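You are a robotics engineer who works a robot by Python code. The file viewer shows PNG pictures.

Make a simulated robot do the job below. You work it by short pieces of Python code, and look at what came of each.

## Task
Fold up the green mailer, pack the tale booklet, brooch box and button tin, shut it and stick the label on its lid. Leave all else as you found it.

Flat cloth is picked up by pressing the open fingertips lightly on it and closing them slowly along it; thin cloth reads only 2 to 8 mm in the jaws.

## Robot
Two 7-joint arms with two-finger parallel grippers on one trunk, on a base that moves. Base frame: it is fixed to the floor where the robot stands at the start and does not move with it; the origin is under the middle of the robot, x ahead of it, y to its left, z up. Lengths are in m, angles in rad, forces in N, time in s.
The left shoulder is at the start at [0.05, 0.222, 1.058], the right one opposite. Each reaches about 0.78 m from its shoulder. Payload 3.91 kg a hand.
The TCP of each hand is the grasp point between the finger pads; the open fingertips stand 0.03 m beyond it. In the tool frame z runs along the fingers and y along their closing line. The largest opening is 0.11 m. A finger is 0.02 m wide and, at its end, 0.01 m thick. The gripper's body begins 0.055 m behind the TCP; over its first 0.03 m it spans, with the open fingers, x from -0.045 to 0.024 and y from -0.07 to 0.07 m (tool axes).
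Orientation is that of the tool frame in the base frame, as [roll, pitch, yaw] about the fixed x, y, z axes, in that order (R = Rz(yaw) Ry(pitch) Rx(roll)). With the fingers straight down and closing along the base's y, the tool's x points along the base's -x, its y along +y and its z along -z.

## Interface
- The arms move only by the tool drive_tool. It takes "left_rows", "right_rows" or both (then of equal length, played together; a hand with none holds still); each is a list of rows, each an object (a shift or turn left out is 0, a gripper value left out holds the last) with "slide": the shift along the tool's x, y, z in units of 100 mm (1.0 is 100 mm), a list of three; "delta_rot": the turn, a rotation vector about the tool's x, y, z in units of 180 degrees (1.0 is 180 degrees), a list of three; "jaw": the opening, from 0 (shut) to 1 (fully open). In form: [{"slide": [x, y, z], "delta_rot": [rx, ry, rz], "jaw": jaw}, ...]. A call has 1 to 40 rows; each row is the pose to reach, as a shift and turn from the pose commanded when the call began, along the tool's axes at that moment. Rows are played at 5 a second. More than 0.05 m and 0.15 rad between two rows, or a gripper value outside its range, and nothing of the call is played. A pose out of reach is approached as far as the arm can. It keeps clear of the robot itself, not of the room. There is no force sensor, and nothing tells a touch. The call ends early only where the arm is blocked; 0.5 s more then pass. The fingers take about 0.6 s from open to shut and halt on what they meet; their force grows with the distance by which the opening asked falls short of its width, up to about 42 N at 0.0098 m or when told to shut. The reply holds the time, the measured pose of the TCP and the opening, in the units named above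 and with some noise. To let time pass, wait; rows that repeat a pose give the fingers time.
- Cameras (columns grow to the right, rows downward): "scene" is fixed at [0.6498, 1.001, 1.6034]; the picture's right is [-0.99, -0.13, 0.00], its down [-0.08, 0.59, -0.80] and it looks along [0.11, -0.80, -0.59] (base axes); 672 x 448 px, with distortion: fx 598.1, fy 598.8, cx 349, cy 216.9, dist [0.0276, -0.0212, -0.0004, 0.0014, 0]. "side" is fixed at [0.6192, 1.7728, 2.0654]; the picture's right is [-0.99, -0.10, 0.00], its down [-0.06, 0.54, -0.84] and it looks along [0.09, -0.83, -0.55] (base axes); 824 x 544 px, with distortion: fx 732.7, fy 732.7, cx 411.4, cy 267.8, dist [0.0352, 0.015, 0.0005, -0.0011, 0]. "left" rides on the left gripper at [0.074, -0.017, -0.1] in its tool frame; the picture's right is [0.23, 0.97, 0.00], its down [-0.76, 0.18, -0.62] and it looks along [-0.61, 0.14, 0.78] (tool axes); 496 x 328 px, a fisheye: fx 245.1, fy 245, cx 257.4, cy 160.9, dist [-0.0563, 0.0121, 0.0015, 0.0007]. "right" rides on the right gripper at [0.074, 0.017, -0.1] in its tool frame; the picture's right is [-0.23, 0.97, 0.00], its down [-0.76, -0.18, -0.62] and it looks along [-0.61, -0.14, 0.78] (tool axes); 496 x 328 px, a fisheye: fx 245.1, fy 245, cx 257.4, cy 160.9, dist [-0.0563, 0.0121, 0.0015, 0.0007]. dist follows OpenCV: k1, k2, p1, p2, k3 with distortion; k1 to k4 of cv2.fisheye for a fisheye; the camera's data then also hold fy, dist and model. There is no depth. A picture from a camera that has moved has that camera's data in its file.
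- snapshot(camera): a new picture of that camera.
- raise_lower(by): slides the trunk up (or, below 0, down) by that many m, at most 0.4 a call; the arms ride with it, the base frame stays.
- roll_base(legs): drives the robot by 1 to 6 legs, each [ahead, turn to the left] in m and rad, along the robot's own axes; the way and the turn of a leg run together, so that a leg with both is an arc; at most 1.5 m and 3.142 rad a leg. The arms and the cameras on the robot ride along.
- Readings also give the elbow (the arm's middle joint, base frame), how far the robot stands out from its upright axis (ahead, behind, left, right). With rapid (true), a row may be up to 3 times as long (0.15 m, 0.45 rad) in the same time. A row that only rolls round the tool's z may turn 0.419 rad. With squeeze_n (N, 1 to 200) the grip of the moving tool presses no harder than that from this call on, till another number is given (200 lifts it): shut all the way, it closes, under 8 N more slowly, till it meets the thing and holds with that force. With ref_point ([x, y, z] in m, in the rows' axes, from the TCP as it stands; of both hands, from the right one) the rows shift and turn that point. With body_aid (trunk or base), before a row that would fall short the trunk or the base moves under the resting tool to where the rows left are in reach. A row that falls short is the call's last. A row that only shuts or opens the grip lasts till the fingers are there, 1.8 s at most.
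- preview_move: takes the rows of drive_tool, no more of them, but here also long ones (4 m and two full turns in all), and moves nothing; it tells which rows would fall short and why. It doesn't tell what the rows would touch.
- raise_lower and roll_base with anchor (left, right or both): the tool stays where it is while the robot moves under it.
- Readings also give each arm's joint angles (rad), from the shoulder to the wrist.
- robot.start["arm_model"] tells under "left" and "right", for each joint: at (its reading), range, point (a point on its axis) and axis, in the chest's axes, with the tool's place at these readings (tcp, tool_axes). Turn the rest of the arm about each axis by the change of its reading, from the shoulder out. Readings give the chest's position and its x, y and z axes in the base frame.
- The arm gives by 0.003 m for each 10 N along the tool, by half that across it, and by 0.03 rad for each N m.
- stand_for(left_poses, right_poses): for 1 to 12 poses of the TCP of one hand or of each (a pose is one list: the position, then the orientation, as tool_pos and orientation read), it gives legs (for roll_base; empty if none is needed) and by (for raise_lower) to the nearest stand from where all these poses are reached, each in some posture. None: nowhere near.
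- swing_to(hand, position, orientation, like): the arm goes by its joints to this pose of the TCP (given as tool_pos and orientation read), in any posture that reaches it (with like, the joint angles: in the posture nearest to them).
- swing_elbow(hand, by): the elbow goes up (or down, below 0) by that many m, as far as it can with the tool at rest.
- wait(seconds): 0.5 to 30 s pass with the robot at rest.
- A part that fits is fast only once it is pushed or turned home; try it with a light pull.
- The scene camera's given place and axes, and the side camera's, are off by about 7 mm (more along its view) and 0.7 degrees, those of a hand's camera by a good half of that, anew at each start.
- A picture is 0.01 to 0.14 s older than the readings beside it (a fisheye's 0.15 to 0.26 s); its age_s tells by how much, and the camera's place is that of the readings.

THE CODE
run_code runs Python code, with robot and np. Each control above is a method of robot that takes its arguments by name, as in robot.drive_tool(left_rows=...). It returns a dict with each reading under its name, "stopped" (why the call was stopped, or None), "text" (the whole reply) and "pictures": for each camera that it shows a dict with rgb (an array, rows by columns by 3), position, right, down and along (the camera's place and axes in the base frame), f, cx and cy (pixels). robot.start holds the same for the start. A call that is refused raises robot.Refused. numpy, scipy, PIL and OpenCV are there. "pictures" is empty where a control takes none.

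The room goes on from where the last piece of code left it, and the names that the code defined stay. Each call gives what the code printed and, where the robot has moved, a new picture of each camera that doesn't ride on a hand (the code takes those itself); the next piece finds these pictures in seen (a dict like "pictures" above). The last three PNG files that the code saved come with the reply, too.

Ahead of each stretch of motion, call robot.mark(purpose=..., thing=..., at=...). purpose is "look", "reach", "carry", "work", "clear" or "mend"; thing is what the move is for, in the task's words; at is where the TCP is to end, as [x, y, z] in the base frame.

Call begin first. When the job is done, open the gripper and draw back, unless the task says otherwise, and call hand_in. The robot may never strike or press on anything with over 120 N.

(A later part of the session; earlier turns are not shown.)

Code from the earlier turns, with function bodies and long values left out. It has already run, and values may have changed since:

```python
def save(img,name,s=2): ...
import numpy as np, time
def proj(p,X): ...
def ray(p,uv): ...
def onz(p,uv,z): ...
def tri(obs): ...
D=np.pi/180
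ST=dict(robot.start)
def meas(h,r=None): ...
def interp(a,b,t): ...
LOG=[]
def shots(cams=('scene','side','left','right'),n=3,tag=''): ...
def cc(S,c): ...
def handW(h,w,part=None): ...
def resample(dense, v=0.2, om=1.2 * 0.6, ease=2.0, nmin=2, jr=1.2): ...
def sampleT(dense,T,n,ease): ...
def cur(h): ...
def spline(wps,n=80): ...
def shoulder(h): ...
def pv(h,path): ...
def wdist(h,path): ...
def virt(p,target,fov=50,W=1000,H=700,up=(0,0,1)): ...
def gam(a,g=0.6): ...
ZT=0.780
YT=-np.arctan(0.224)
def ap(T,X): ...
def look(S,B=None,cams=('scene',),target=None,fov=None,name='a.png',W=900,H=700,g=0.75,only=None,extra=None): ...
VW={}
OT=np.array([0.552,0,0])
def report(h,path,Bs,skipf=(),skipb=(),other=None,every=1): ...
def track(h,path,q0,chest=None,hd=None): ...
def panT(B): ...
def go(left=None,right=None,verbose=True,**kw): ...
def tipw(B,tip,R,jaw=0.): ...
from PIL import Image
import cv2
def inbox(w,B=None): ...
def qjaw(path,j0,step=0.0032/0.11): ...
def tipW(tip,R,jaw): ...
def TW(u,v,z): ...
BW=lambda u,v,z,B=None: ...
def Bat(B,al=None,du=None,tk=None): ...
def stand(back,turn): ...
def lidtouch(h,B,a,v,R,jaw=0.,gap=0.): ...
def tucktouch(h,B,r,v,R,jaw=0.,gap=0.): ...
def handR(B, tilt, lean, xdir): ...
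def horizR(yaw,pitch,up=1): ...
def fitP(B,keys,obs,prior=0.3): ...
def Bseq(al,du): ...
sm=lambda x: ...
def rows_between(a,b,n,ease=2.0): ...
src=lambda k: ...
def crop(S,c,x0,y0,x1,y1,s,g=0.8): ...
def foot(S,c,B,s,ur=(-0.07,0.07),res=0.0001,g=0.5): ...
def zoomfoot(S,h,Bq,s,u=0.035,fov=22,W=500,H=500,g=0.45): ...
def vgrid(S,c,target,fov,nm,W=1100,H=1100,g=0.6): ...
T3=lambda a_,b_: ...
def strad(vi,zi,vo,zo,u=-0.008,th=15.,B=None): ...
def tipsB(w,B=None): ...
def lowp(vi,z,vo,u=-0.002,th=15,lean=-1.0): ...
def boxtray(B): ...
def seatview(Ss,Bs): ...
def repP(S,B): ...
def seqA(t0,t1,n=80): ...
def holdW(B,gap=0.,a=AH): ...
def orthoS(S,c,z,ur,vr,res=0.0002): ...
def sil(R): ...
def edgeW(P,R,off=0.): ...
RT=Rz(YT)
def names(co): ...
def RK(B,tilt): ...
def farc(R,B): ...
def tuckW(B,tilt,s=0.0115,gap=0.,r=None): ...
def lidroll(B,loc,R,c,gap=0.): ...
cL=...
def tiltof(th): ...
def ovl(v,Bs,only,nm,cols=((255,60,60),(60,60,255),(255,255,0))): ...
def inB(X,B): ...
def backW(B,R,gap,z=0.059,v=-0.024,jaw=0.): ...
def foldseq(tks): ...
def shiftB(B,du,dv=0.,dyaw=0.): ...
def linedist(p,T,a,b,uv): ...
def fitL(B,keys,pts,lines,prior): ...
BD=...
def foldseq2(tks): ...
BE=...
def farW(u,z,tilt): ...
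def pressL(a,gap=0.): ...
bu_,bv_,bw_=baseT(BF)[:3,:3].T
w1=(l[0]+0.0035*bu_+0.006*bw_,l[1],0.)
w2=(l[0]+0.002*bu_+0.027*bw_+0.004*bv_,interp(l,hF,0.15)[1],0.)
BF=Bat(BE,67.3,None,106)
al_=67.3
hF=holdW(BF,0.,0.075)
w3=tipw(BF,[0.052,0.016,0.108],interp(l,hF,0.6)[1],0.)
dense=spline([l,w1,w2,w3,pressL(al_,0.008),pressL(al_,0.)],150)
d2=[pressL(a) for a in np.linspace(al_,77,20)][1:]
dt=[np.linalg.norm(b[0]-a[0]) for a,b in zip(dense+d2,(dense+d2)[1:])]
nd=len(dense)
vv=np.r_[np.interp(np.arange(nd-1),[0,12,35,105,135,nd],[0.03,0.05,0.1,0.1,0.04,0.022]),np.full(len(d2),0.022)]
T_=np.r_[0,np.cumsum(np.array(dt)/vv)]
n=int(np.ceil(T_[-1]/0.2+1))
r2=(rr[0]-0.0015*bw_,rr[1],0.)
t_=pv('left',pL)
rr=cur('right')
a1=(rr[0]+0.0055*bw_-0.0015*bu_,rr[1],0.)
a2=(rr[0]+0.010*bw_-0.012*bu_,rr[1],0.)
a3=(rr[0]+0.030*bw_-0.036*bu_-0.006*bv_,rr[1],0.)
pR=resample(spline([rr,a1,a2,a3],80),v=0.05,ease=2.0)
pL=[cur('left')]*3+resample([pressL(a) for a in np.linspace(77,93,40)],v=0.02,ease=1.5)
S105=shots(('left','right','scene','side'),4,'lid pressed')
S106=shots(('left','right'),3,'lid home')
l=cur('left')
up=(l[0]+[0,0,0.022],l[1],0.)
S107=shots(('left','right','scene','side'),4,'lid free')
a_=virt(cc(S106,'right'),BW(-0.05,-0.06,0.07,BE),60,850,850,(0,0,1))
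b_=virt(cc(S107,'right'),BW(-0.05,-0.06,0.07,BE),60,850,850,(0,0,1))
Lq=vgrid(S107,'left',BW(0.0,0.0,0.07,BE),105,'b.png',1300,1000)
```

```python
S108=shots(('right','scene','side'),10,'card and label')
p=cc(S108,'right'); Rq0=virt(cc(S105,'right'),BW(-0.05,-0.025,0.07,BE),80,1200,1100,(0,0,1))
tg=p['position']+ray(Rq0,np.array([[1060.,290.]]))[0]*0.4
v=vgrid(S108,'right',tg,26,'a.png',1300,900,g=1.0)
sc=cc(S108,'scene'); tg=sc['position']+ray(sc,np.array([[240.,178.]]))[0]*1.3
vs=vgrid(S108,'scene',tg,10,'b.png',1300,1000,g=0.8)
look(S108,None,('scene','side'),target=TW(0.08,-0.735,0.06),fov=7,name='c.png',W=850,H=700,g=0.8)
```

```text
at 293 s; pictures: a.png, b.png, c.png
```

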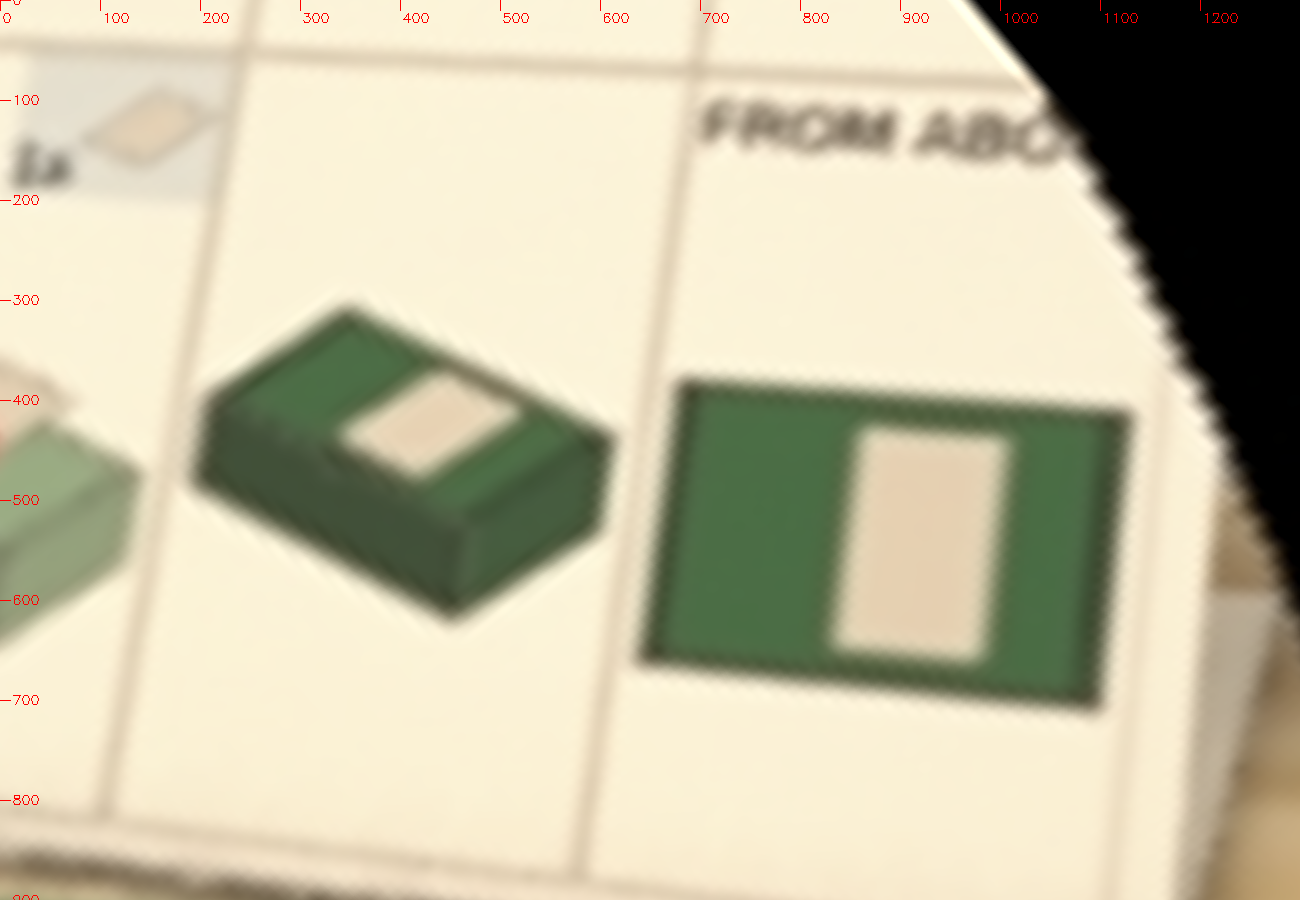

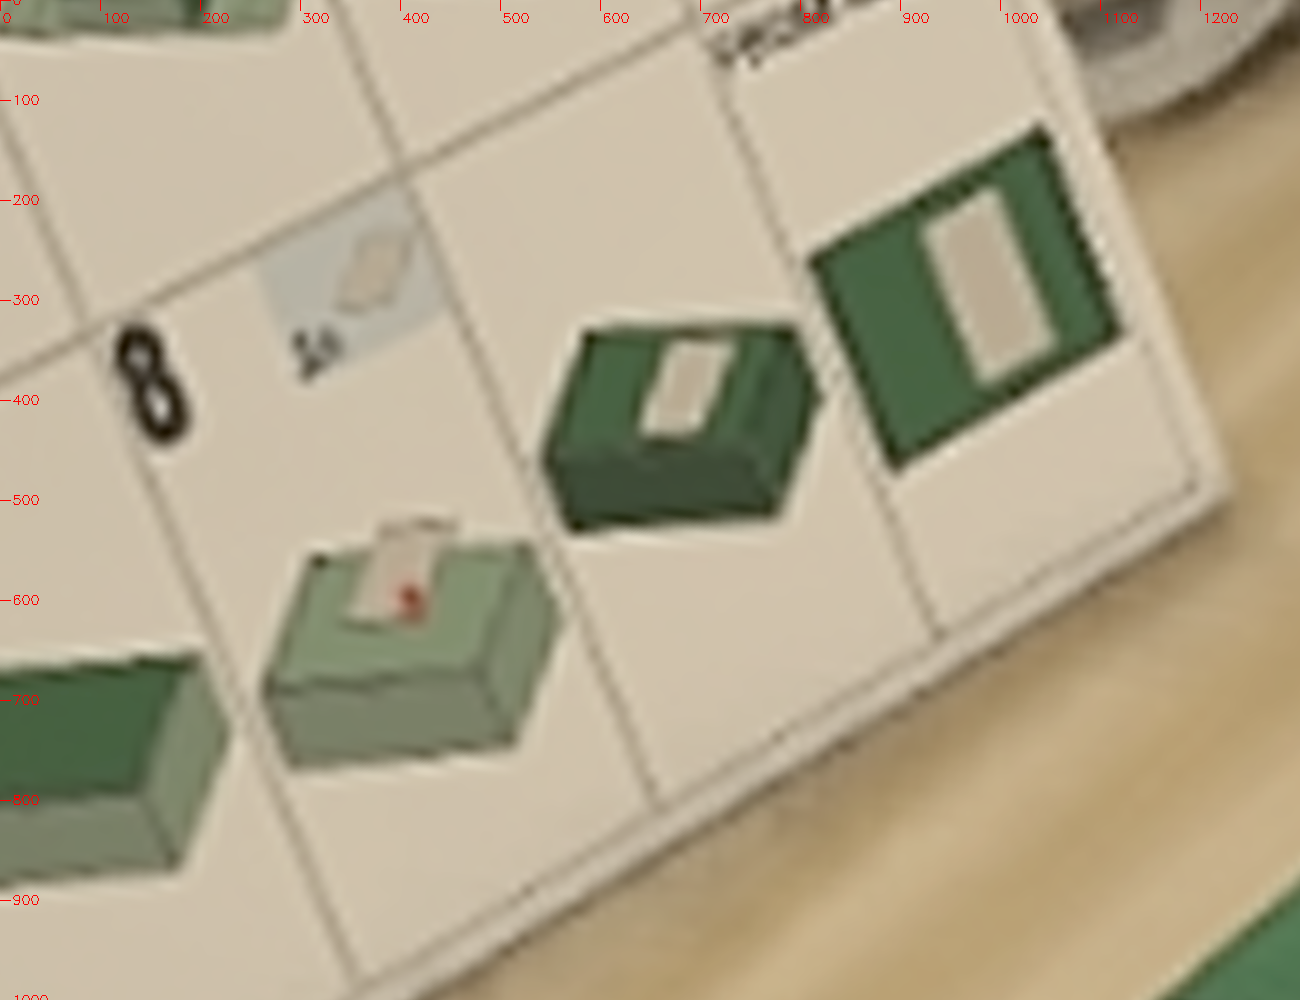

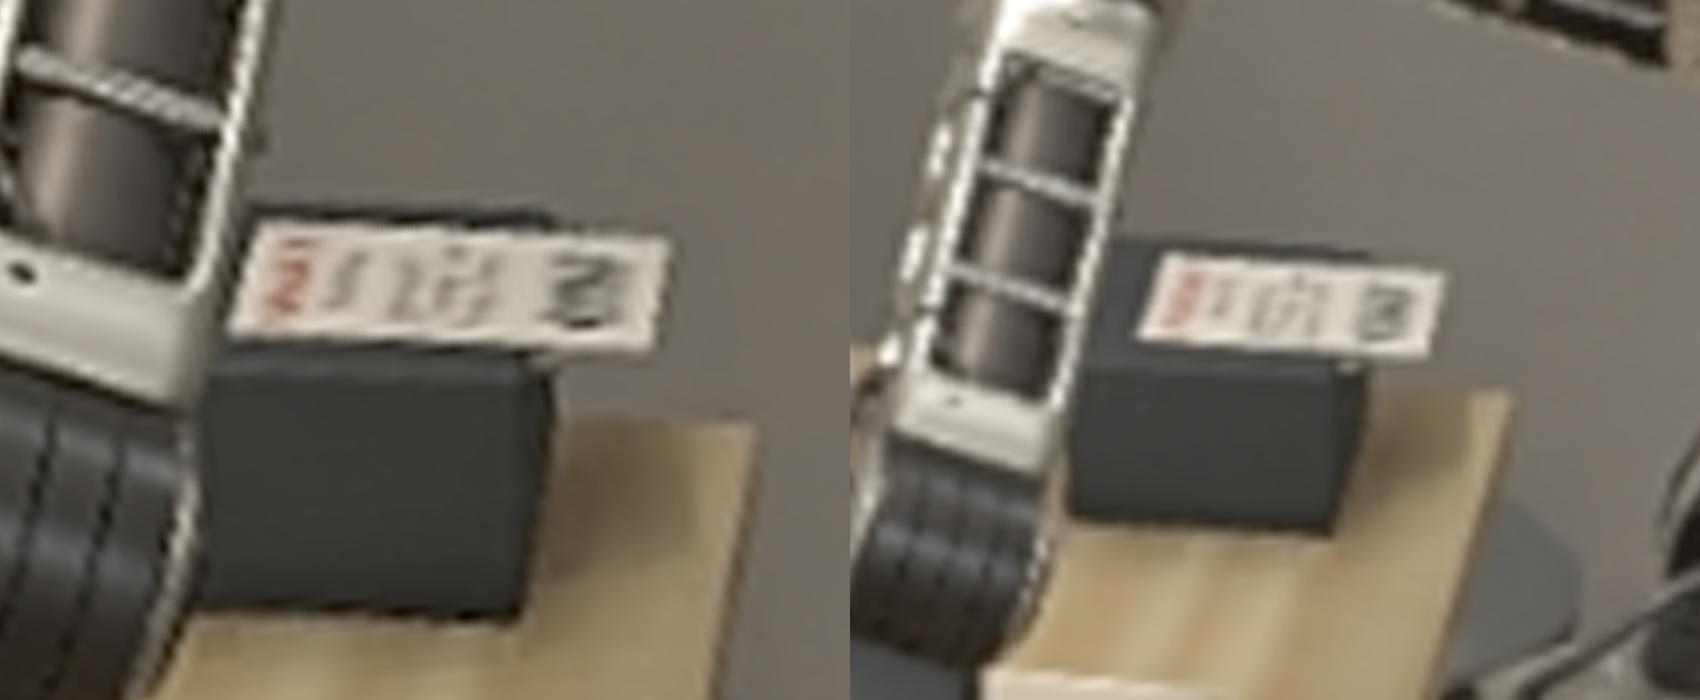

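```python
Hh=cv2.getPerspectiveTransform(np.float32([(679,378),(1133,410),(1101,713),(638,662)]),np.float32([(117,75),(-117,75),(-117,-75),(117,-75)]))
print('card label (v,u)',cv2.perspectiveTransform(np.float32([[(860,424),(1010,437),(986,665),(832,649)]]),Hh)[0].round())
Hh=cv2.getPerspectiveTransform(np.float32([(806,259),(1043,122),(1126,333),(893,473)]),np.float32([(117,75),(-117,75),(-117,-75),(117,-75)]))
print('card label (v,u)',cv2.perspectiveTransform(np.float32([[(921,228),(996,186),(1057,342),(980,386)]]),Hh)[0].round())
def inT(X): return ((np.atleast_2d(X)-OT-[0,0,ZT])@RT*1e3).round(1)
a_=np.array([(226,333),(262,220),(672,240),(655,349)],float); b_=np.array([(287,340),(316,253),(597,272),(580,359)],float)
for z in (0.072,0.077,0.082):
    print(z,inT(onz(VW['scene'],a_,ZT+z))[:,:2].tolist(),inT(onz(VW['side'],b_,ZT+z))[:,:2].tolist())
print('disp base',inT(onz(VW['scene'],np.array([(521,619)],float),ZT)),inT(onz(VW['side'],np.array([(484,535),(220,521)],float),ZT)))
obs=[(Lq,(271,446),'base',(74.5,117.15,72)),(Lq,(802,279),'base',(74.5,-117.15,72)),(Lq,(313,927),'base',(-74.5,117.15,71)),(Lq,(1056,537),'base',(-74.5,-117.15,71))]
BG_=fitP(Bat(BF,90,90,85),['x','y','yaw'],obs,prior=0.2); print(inB(np.array([BG_['x'],BG_['y'],BG_['z']]),BF))
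print('lid corner',inB(onz(Lq,np.array([(357,890),(336,945),(302,443),(790,287)],float),BG_['z']+0.072),BG_))
for i in (68,69,70,71,72): print(i,LOG[i]['tag'],inT(cc(LOG[i],'right')['position']))
Image.fromarray(np.vstack([np.hstack([gam(LOG[i]['right']['rgb'],0.8) for i in ii]) for ii in((68,69),(71,74))])).resize((1488,984),Image.BICUBIC).save('a.png')
```

```text
card label (v,u) [[ 18.  58.]
 [-58.  57.]
 [-60. -58.]
 [ 18. -58.]]
card label (v,u) [[ 16.  55.]
 [-58.  54.]
 [-57. -56.]
 [ 20. -55.]]
0.072 [[131.7, -712.9], [132.9, -793.1], [17.2, -791.9], [15.4, -715.6]] [[132.0, -710.9], [134.7, -793.0], [18.4, -793.5], [14.0, -712.6]]
0.077 [[130.0, -701.6], [131.2, -781.1], [16.2, -780.0], [14.5, -704.2]] [[130.1, -700.9], [132.8, -782.6], [17.0, -783.0], [12.6, -702.5]]
0.082 [[128.3, -690.2], [129.5, -769.2], [15.3, -768.0], [13.6, -692.8]] [[128.3, -690.8], [131.0, -772.2], [15.6, -772.6], [11.2, -692.4]]
disp base [[  49.  -693.5    0. ]] [[  49.3 -693.5    0. ]
 [ 155.9 -688.5    0. ]]
{'x': 0.8089, 'y': -0.0669, 'yaw': -17.6}
[[-1.0, 7.0], [0.0, 4.0], [4.0, -4.0], [-5.0, 6.0]]
[[2.2 2.6 0. ]]
lid corner [[ -72.2  107.3   72. ]
 [ -80.5  113.1   72. ]
 [  74.2  106.1   72. ]
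 [  74.2 -110.3   72. ]]
68 at stand 2 [[ 149.7 -659.7  242.6]]
69 at booklet [[ 153.  -655.5  131.8]]
70 at booklet [[ 153.  -655.5  131.8]]
71 booklet gripped [[ 153.2 -655.5  130.5]]
72 booklet above box [[ 186.1 -116.3  234.5]]
at 293 s; pictures: a.png
```

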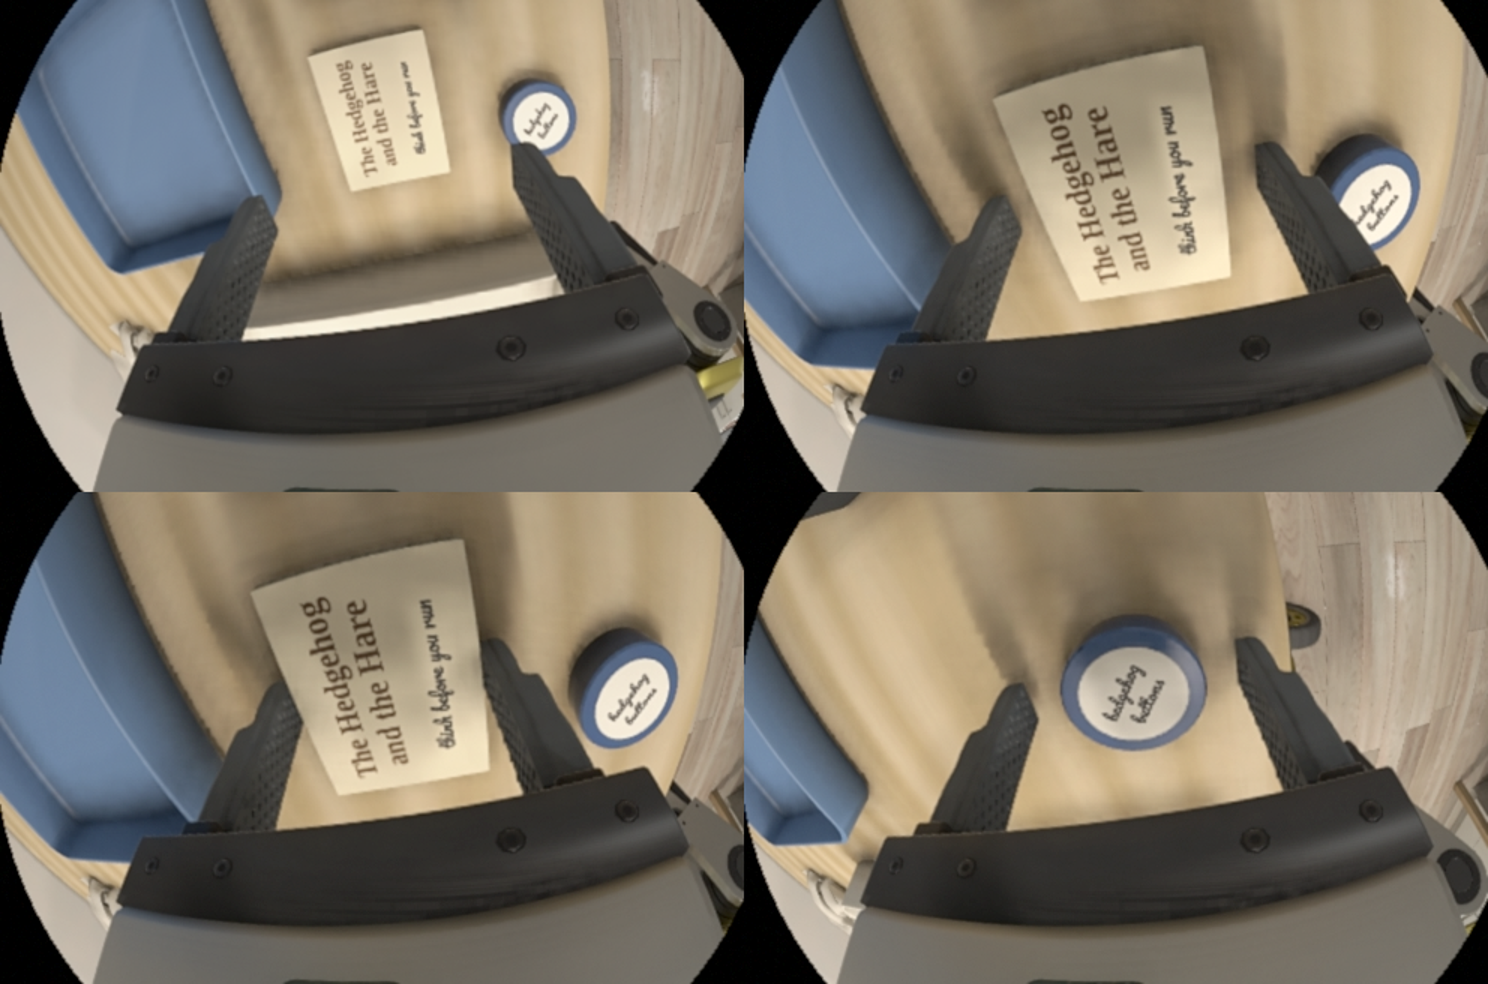

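```python
BZ=dict(BG_); BYz=BZ['yaw']*D; YL=YT+1.2*D
def labW(u,z,pitch,jaw,v=-0.741): return tipW(TW(u,v,z),horizR(YL,pitch,-1),jaw)
rr=cur('right'); print(inT(rr[0]),inT(shoulder('right')),inT(np.array(ST['chest position'])),ST.get('robot stands out'),[k for k in ST])
preL=labW(-0.030,0.084,12,0.25); gLb=labW(0.034,0.077,10,0.25)
plc=tipw(BZ,[-0.038,-0.020,0.090],horizR(BYz,12,-1),0.)
def tryp(path,q0):
    Q,E=track('right',path,q0); 
    for i in range(0,len(Q),max(1,len(Q)//10)): print(Q[i].round(2),round(E[i],4),wdist('right',[path[i]]))
    print(Q[-1].round(2),E.max(),np.abs(np.diff(Q,axis=0)).max(0).round(2)); return Q
m1=tipW(TW(0.10,-0.20,0.150),interp(rr,preL,0.55)[1],0.05)
m2=tipW(TW(0.03,-0.45,0.135),interp(rr,preL,0.95)[1],0.18)
dense=spline([rr,m1,m2,preL],120); pA=resample(dense,v=0.2); print(len(pA))
Q=tryp(pA+[gLb],ST['right_joint angles'])
back=resample(spline([gLb,labW(0.0,0.12,12,0.),tipW(TW(0.06,-0.40,0.16),horizR(YT,12,-1),0.),tipw(BZ,[-0.05,-0.04,0.14],plc[1],0.),plc],120),v=0.2)
Q2=tryp(back,Q[-1])
```

```text
[[139.7 -34.6 129.3]] [[-243.2 -274.7  403.5]] [[-277.3  -49.5  403.5]] None ['stopped', 'text', 'clock', 'left_tool_pos', 'left_orientation', 'left_grip_width', 'left_joint angles', 'left_elbow', 'right_tool_pos', 'right_orientation', 'right_grip_width', 'right_joint angles', 'right_elbow', 'trunk travel left (down, up)', 'robot x, y, heading', 'stands out', 'chest position', 'chest axes', 'pictures', 'arm_model', "left joints allow a turn about the tool's z of", "right joints allow a turn about the tool's z of"]
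21
[ 1.83  0.16 -2.18  1.87  1.19 -0.75  0.34] 0.0 [0.38]
[ 1.87  0.33 -2.22  2.2   0.76 -0.98  0.62] 0.0 [0.3]
[ 1.87  0.52 -2.38  2.47  0.33 -1.26  0.74] 0.0 [0.23]
[ 1.69  0.86 -2.54  2.48 -0.22 -1.31  0.63] 0.0299 [0.2]
[ 1.52  1.45 -2.54  2.48 -0.73 -1.    0.48] 0.02 [0.2]
[ 1.48  1.84 -2.5   2.41 -1.08 -0.71  0.61] 0.0001 [0.25]
[ 1.39  1.96 -2.42  2.19 -1.59 -0.66  1.12] 0.0001 [0.3]
[ 1.27  1.95 -2.33  1.93 -1.88 -0.75  1.54] 0.0 [0.37]
[ 1.23  1.85 -2.36  1.61 -2.01 -0.94  1.82] 0.0 [0.43]
[ 1.17  1.63 -2.54  1.19 -1.88 -1.24  2.03] 0.0001 [0.51]
[ 0.88  1.44 -2.54  0.9  -1.63 -1.45  2.16] 0.0 [0.54]
[ 0.91  1.32 -2.5   0.8  -1.58 -1.37  2.2 ] 0.029909323212552817 [0.21 0.32 0.14 0.23 0.32 0.18 0.26]
[ 0.94  1.36 -2.5   0.83 -1.62 -1.36  2.2 ] 0.0 [0.55]
[ 1.09  1.7  -2.25  1.18 -2.05 -1.11  2.16] 0.0001 [0.51]
[ 1.11  1.89 -2.13  1.61 -2.05 -0.87  1.93] 0.0 [0.43]
[ 1.18  1.96 -2.15  1.93 -1.87 -0.72  1.61] 0.0 [0.37]
[ 1.23  1.94 -2.22  2.18 -1.56 -0.7   1.17] 0.0001 [0.31]
[ 1.24  1.77 -2.3   2.36 -1.22 -0.89  0.76] 0.0 [0.26]
[ 1.2   1.41 -2.3   2.46 -0.95 -1.25  0.51] 0.0 [0.23]
[ 1.13  1.03 -2.17  2.44 -0.73 -1.55  0.37] 0.0 [0.24]
[ 1.09  0.7  -2.02  2.31 -0.55 -1.71  0.28] 0.0 [0.27]
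[ 1.06  0.43 -1.9   2.11 -0.43 -1.76  0.23] 0.0 [0.32]
[ 1.05  0.18 -1.82  1.84 -0.35 -1.73  0.2 ] 0.0 [0.39]
[ 0.98  0.04 -1.84  1.54 -0.37 -1.62  0.28] 0.0 [0.45]
[ 0.97  0.03 -1.85  1.51 -0.38 -1.61  0.29] 7.701159549256648e-05 [0.11 0.21 0.22 0.24 0.25 0.19 0.23]
at 293 s; pictures: none, as the robot has not moved
```

```python
print(ST['stands out'])
preL=labW(-0.022,0.083,12,0.25)
m1=tipW(TW(0.185,-0.17,0.150),interp(rr,preL,0.5)[1],0.05)
m2=tipW(TW(0.135,-0.42,0.160),interp(rr,preL,0.95)[1],0.15)
m3=tipW(TW(0.02,-0.64,0.125),preL[1],0.25)
dense=spline([rr,m1,m2,m3,preL],160); pA=qjaw(resample(dense,v=0.22),0.); print(len(pA))
Q=tryp(pA+[gLb],ST['right_joint angles'])
def dispdist(X):
    Xt=inT(X)*1e-3; d1=np.linalg.norm(np.maximum(np.maximum(np.array([0.042,-0.80,0])-Xt,Xt-np.array([0.16,-0.688,0.078])),0),axis=1); d2=np.linalg.norm(np.maximum(np.maximum(np.array([0.012,-0.785,0.075])-Xt,Xt-np.array([0.06,-0.70,0.079])),0),axis=1); return np.minimum(d1,d2)
report('right',pA,BZ,other=[cur('left')],every=2); print([int(dispdist(handW('right',w)).min()*1e3) for w in pA])
back=resample(spline([gLb,labW(0.025,0.125,12,0.),tipW(TW(0.14,-0.42,0.17),horizR(YT,12,-1),0.),tipw(BZ,[-0.045,-0.06,0.15],plc[1],0.),plc],120),v=0.2)
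Q2=tryp(back,Q[-1])
pv('right',pA+[gLb]+back[::2]+[plc])
```

```text
[0.579, 0.293, 0.404, 0.309]
20
[ 1.83  0.16 -2.18  1.85  1.2  -0.74  0.32] 0.0 [0.38]
[ 1.88  0.32 -2.22  2.07  0.81 -0.9   0.52] 0.0 [0.33]
[ 1.87  0.55 -2.35  2.23  0.36 -1.07  0.62] 0.0 [0.29]
[ 1.87  0.85 -2.53  2.32 -0.07 -1.09  0.62] 0.0 [0.27]
[ 1.77  1.3  -2.54  2.32 -0.48 -0.92  0.5 ] 0.0 [0.27]
[ 1.74  1.68 -2.52  2.21 -0.94 -0.65  0.66] 0.0001 [0.3]
[ 1.66  1.91 -2.4   2.05 -1.54 -0.43  1.19] 0.0001 [0.34]
[ 1.41  1.92 -2.28  1.81 -1.99 -0.64  1.73] 0.0001 [0.39]
[ 1.35  1.82 -2.39  1.45 -2.1  -0.93  1.99] 0.0 [0.46]
[ 1.01  1.49 -2.54  0.99 -1.72 -1.37  2.12] 0.0001 [0.53]
[ 0.91  1.32 -2.5   0.8  -1.58 -1.37  2.2 ] 0.0 [0.56]
[ 0.91  1.32 -2.5   0.8  -1.58 -1.37  2.2 ] 0.00013785068781577866 [0.29 0.23 0.15 0.24 0.36 0.22 0.35]
 0 fing front 38 body front 116 table 100 tray 124 wr 0.38 hand 45
 2 fing front 54 body front 135 table 125 tray 89 wr 0.33 hand 95
 4 fing spR 83 body front 139 table 139 tray 74 wr 0.29 hand 162
 6 fing outR 153 body outR 177 table 140 tray 75 wr 0.27 hand 248
 8 fing outR 234 body outR 243 table 132 tray 67 wr 0.27 hand 336
10 fing outR 319 body outR 320 table 123 tray 58 wr 0.30 hand 423
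12 fing outR 400 body outR 403 table 113 tray 66 wr 0.34 hand 509
14 fing outR 482 body outR 487 table 109 tray 120 wr 0.39 hand 593
16 fing outR 565 body outR 569 table 93 tray 190 wr 0.46 hand 679
18 fing outR 633 body outR 637 table 69 tray 257 wr 0.53 hand 752
19 fing outR 643 body outR 646 table 65 tray 266 wr 0.55 hand 762
[534, 515, 486, 453, 415, 373, 332, 291, 252, 214, 180, 152, 129, 112, 95, 60, 29, 24, 33, 35]
[ 0.97  1.37 -2.5   0.84 -1.64 -1.34  2.19] 0.0 [0.55]
[ 1.17  1.7  -2.21  1.21 -2.11 -1.    2.19] 0.0001 [0.51]
[ 1.22  1.83 -2.1   1.58 -2.08 -0.73  1.97] 0.0 [0.44]
[ 1.32  1.86 -2.12  1.86 -1.81 -0.56  1.61] 0.0001 [0.38]
[ 1.35  1.79 -2.14  2.07 -1.33 -0.57  1.08] 0.0001 [0.33]
[ 1.33  1.62 -2.14  2.22 -0.95 -0.76  0.7 ] 0.0 [0.3]
[ 1.31  1.35 -2.14  2.3  -0.72 -1.06  0.5 ] 0.0 [0.28]
[ 1.26  1.04 -2.07  2.3  -0.55 -1.35  0.39] 0.0 [0.27]
[ 1.2   0.73 -1.98  2.22 -0.43 -1.56  0.32] 0.0 [0.3]
[ 1.15  0.45 -1.9   2.06 -0.34 -1.68  0.27] 0.0 [0.34]
[ 1.11  0.18 -1.84  1.82 -0.29 -1.72  0.24] 0.0 [0.39]
[ 1.02  0.03 -1.88  1.54 -0.33 -1.64  0.31] 0.0 [0.45]
[ 1.    0.02 -1.89  1.51 -0.34 -1.62  0.33] 8.354446382736855e-05 [0.15 0.17 0.2  0.22 0.26 0.2  0.26]
preview: every row is in reach
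at 293 s; pictures: scene, side
```

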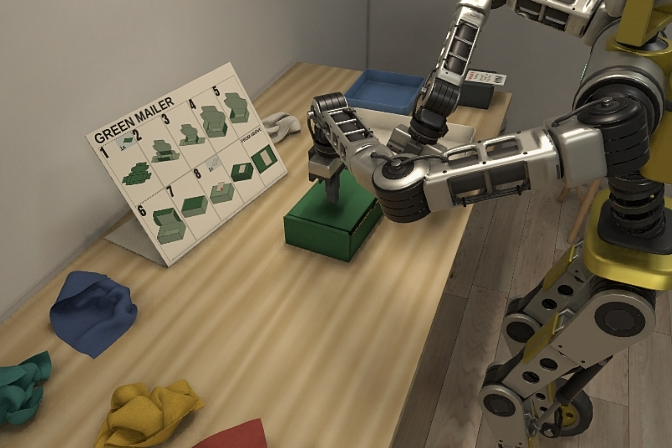

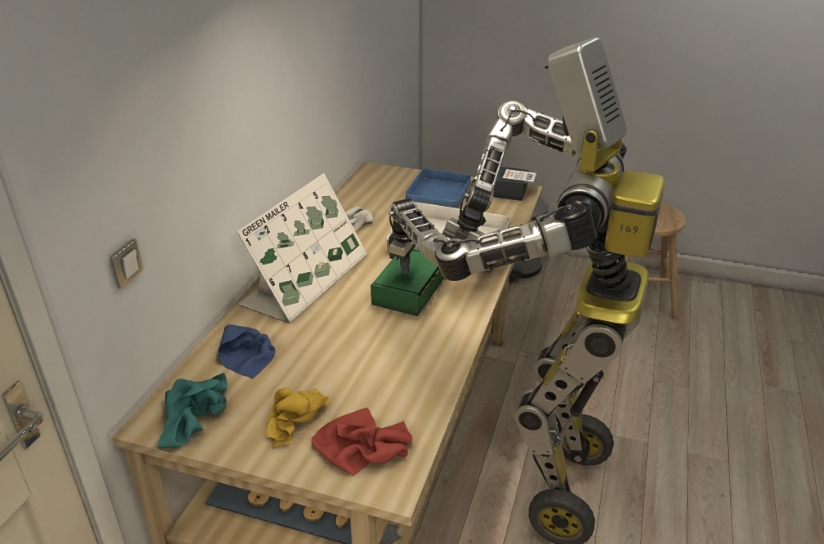

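```python
m3=tipW(TW(0.012,-0.635,0.125),preL[1],0.25)
dense=spline([rr,m1,m2,m3,preL],160); pA=qjaw(resample(dense,v=0.21,ease=2.5),0.); print(len(pA),min(int(dispdist(handW('right',w)).min()*1e3) for w in pA))
robot.mark(purpose='reach',thing='label',at=[float(x) for x in preL[0]])
r=go(right=pA)
S109=shots(('right','scene','side'),4,'before label')
save(gam(S109['right']['rgb'],0.8),'a.png',3)
Rq=vgrid(S109,'right',TW(0.04,-0.741,0.077),70,'b.png',1300,900,g=0.8)
look(S109,None,('scene','side'),target=TW(0.03,-0.735,0.07),fov=9,name='c.png',W=850,H=700,g=0.8)
print(inT(cc(S109,'right')['position']))
```

```text
22 26
left [ 0.8193 -0.023   0.9018] err mm [ 0.1 -0.2  1.2] deg [0.  0.2 0.2] grip 0.0 q [ 1.23  0.44 -1.31  1.28  1.29 -1.5   0.77]
right [ 0.3414 -0.7113  0.8684] err mm [ 1.6  1.2 -0.8] deg [0.1 0.1 0. ] grip 0.0271 q [ 0.71  1.47 -2.26  0.91 -1.73 -1.38  2.17]
t 298.0 base [0.2716, 0.01, -0.288] chest [0.271, 0.0128, 1.1809] stopped None
[[-147.4 -815.8   91.6]]
at 298 s; pictures: scene, side, a.png, b.png, c.png
```

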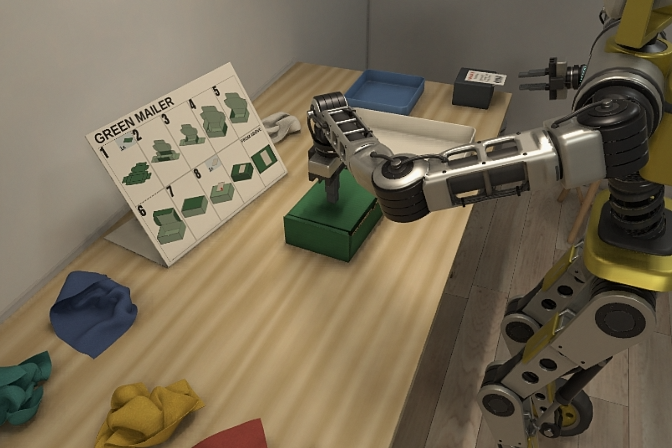

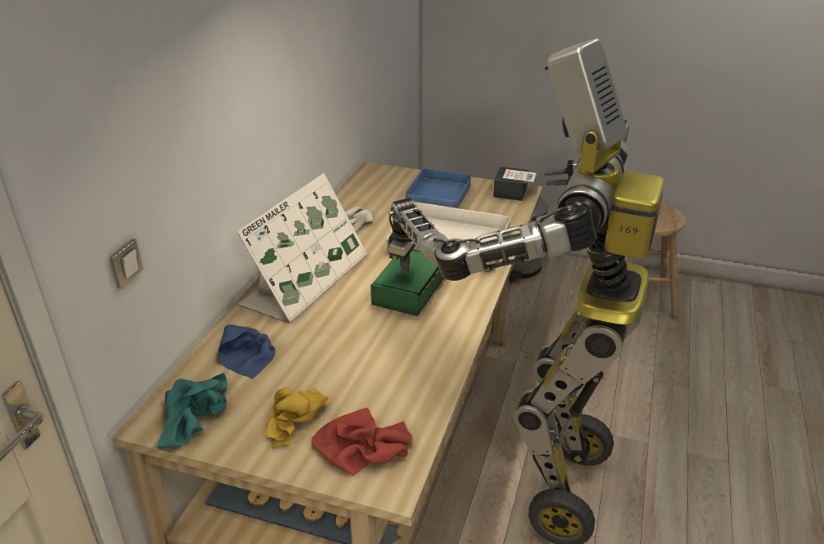

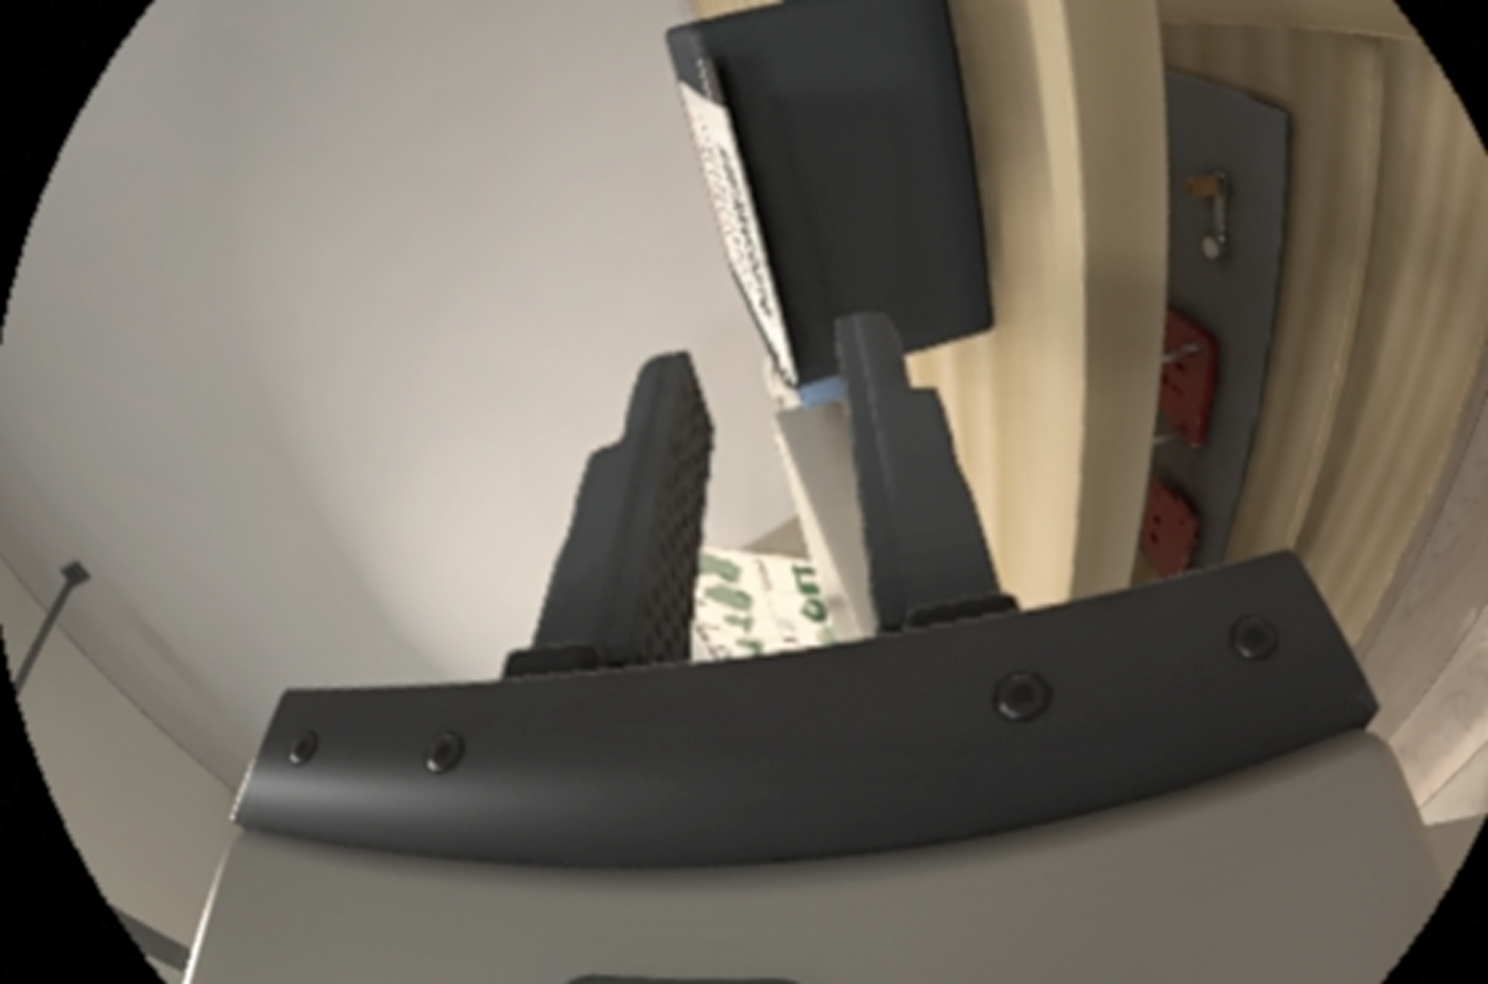

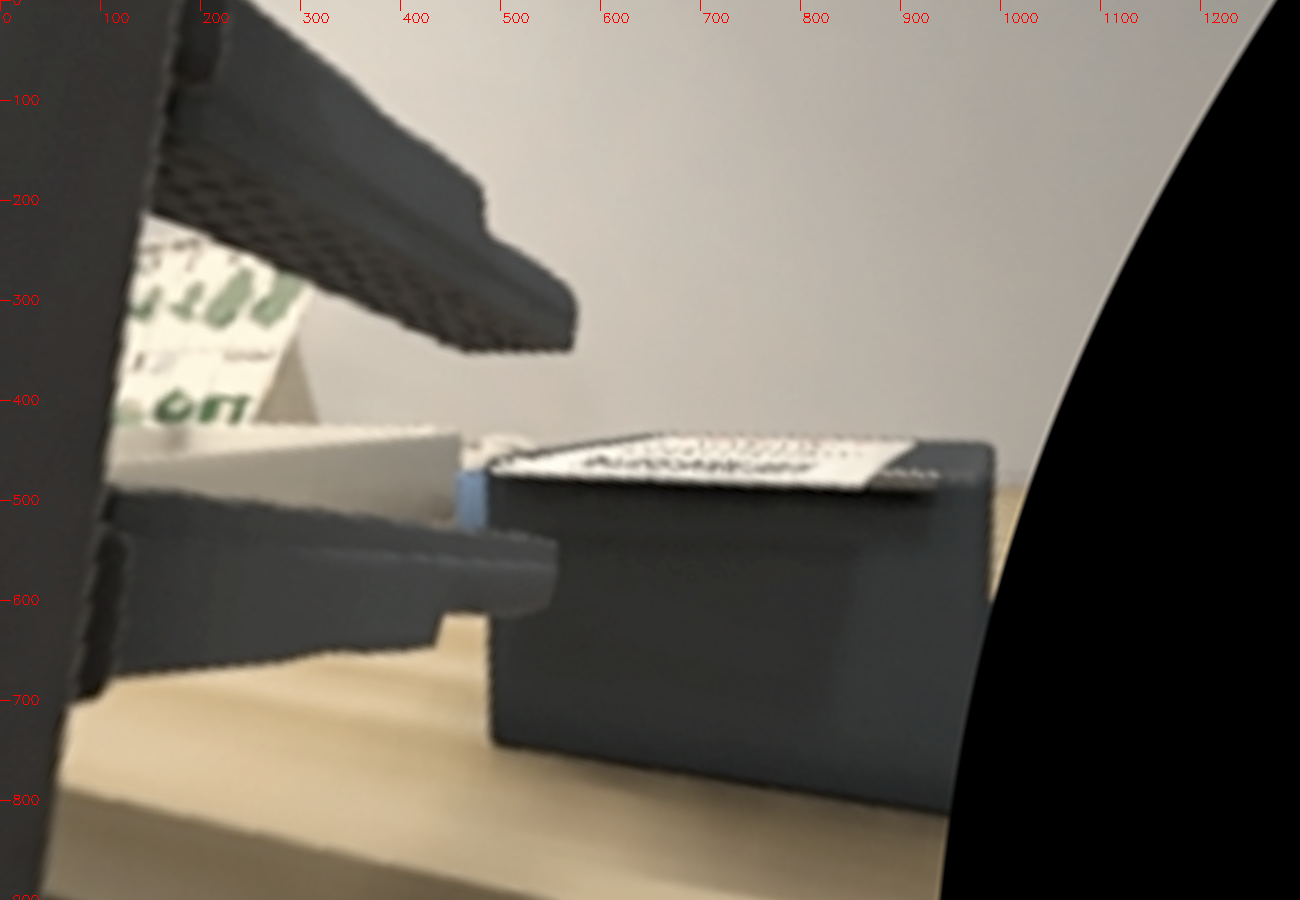

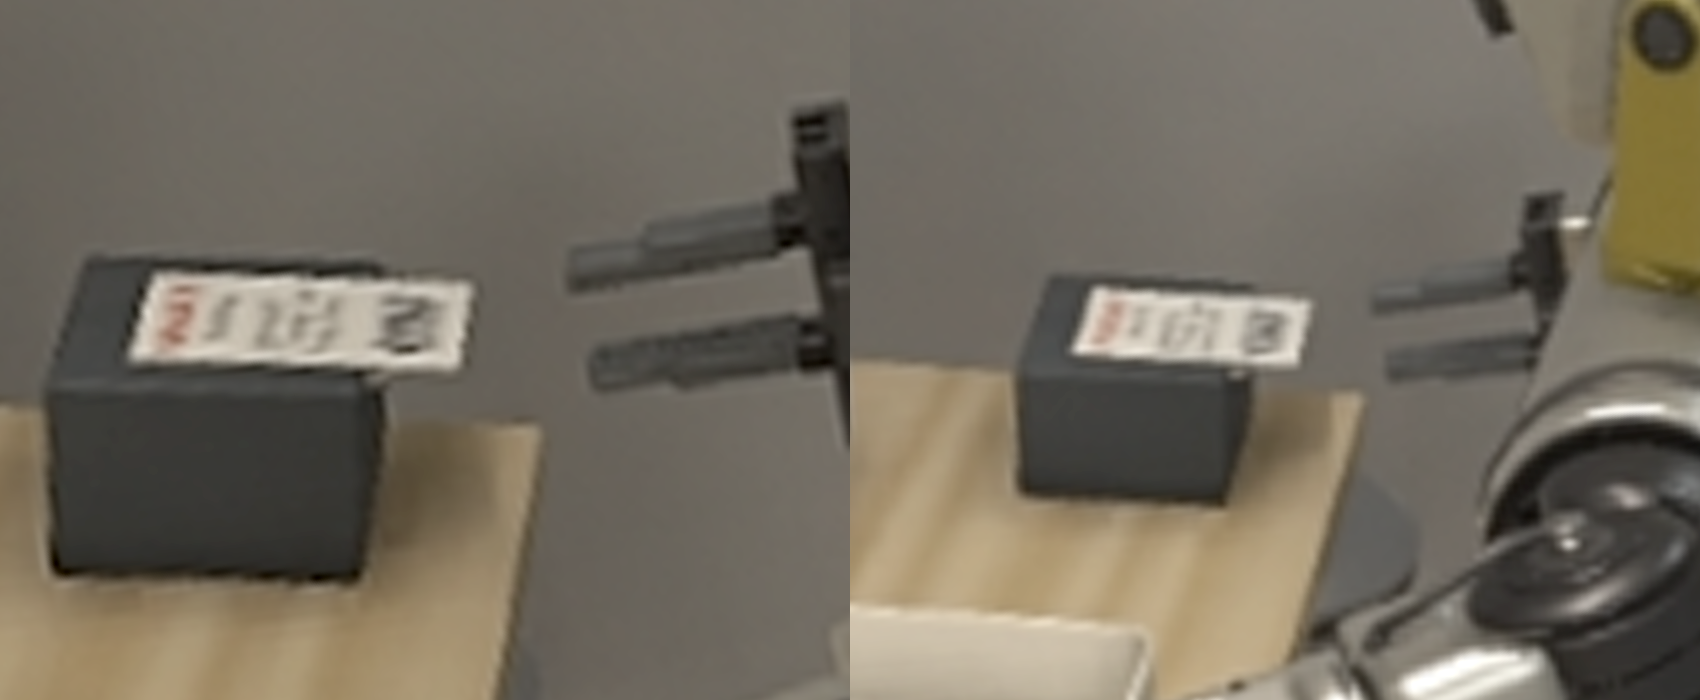

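```python
sc,sd=VW['scene'],VW['side']; LC={}
for nm,a_,b_,c_ in(('nearL',(490,473),(463,370),(450,367)),('nearR',(866,490),(476,284),(463,299)),('farR',(917,442),(157,271),(245,288)),('farL',(655,436),(128,359),(223,352)),('dispFL',(492,744),(359,581),(376,505))):
    X,e=tri([(Rq,np.array(a_,float)),(sc,np.array(b_,float)),(sd,np.array(c_,float))]); LC[nm]=X; print(nm,inT(X),e)
p_,R__=meas('right')
for sy in(-1,1):
    for sx,yy in((-1,0.0135),(-1,0.0235),(1,0.0135),(1,0.0235)): print(sy,sx,yy,proj(sc,p_+R__@np.array([sx*0.01,sy*yy,0.03]))[0].round(),proj(Rq,p_+R__@np.array([sx*0.01,sy*yy,0.03]))[0].round())
vgrid(S109,'right',TW(0.03,-0.765,0.072),30,'b.png',1300,700,g=0.6)
d=ray(Rq,np.array([[940.,475.]]))[0]; pc=Rq['position']
for v_ in(-0.785,-0.79):
    t=(v_*1e3-inT(pc)[0][1])/((d@RT)[1]*1e3); print('bar end',inT(pc+d*t))
```

```text
nearL [[  14.9 -715.2   72. ]] [array([-3.5,  6.4]), array([ 0.5, -1.2]), array([-1.2, -2. ])]
nearR [[  17.2 -791.    72.9]] [array([ 0.1, -0.2]), array([-1.8, -1.8]), array([1.2, 1.3])]
farR [[ 132.4 -787.8   74.2]] [array([-0.4,  0.5]), array([-2.2,  0.4]), array([ 1.5, -0.6])]
farL [[ 130.8 -706.8   75. ]] [array([ 0.8, -1.5]), array([ 0.4, -0. ]), array([-0.1,  1.1])]
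dispFL [[  49.8 -693.7   -0.1]] [array([-1.8,  2.9]), array([-0.8, -1.6]), array([-0.3, -0.2])]
-1 -1 0.0135 [562. 294.] [452. 360.]
-1 -1 0.0235 [556. 268.] [459. 301.]
-1 1 0.0135 [564. 272.] [563. 359.]
-1 1 0.0235 [558. 246.] [569. 297.]
1 -1 0.0135 [577. 364.] [435. 526.]
1 -1 0.0235 [583. 390.] [428. 589.]
1 1 0.0135 [579. 342.] [548. 533.]
1 1 0.0235 [585. 367.] [542. 599.]
bar end [[ 258.2 -785.    53. ]]
bar end [[ 192.3 -790.    59.2]]
at 298 s; pictures: b.png
```

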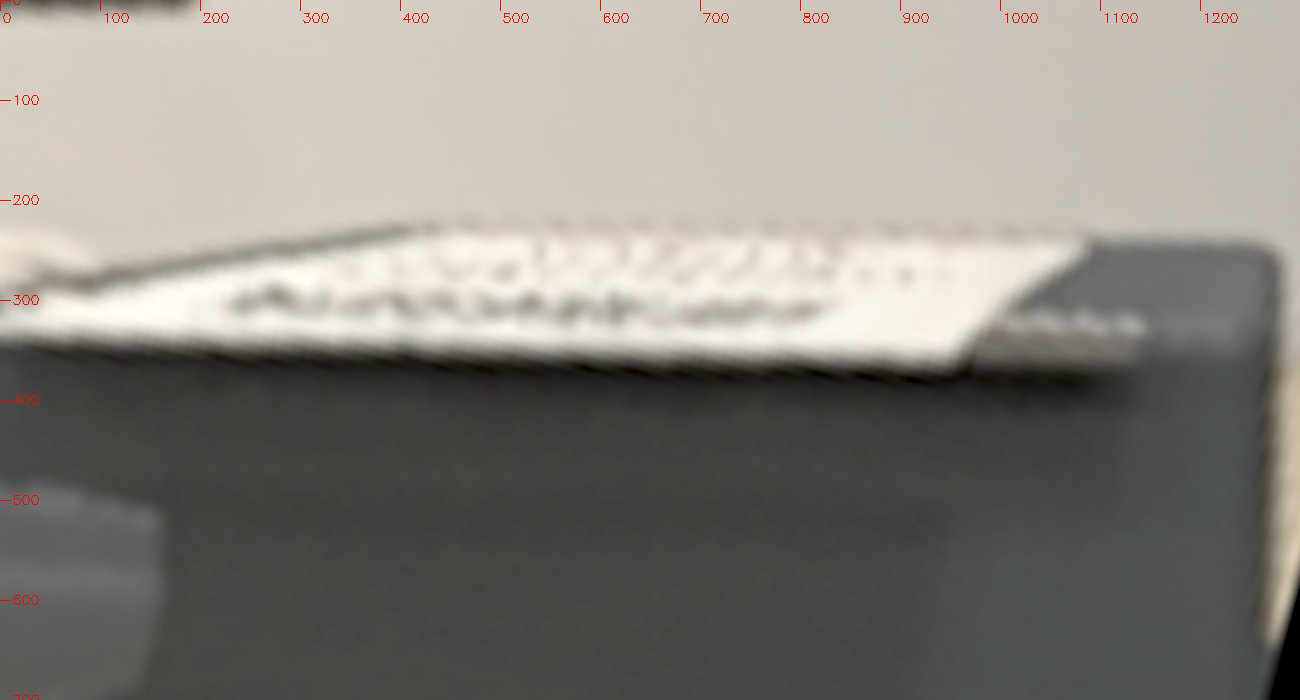

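```python
YL=YT+1.9*D; VLb=-0.7515
rr=cur('right'); gLb=labW(0.0350,0.0738,10,0.2,VLb); a1=labW(0.006,0.0765,10,0.2,VLb)
pg=resample(spline([rr,a1,gLb],60),v=0.07,ease=2.0); pg=[(w[0],w[1],0.2) for w in pg]; print(len(pg))
t_=pv('right',pg)
robot.mark(purpose='reach',thing='label',at=[float(x) for x in gLb[0]])
r=go(right=pg)
S110=shots(('right','scene'),2,'around label')
Rq=vgrid(S110,'right',TW(0.035,-0.755,0.073),56,'a.png',1300,700,g=0.7)
look(S110,None,('scene',),target=TW(0.05,-0.735,0.07),fov=7,name='c.png',W=850,H=600,g=0.8)
```

```text
7
preview: every row is in reach
left [ 0.819  -0.023   0.9017] err mm [-0.2 -0.2  1.1] deg [0.  0.2 0.2] grip 0.0 q [ 1.23  0.44 -1.31  1.27  1.29 -1.5   0.77]
right [ 0.3938 -0.7364  0.8586] err mm [ 0.9 -0.9 -0.4] deg [ 0.4  0.  -0.1] grip 0.0226 q [ 0.69  1.3  -2.23  0.66 -1.67 -1.36  2.29]
t 299.8 base [0.2716, 0.01, -0.288] chest [0.2709, 0.0128, 1.1809] stopped None
at 300 s; pictures: scene, side, a.png, c.png
```

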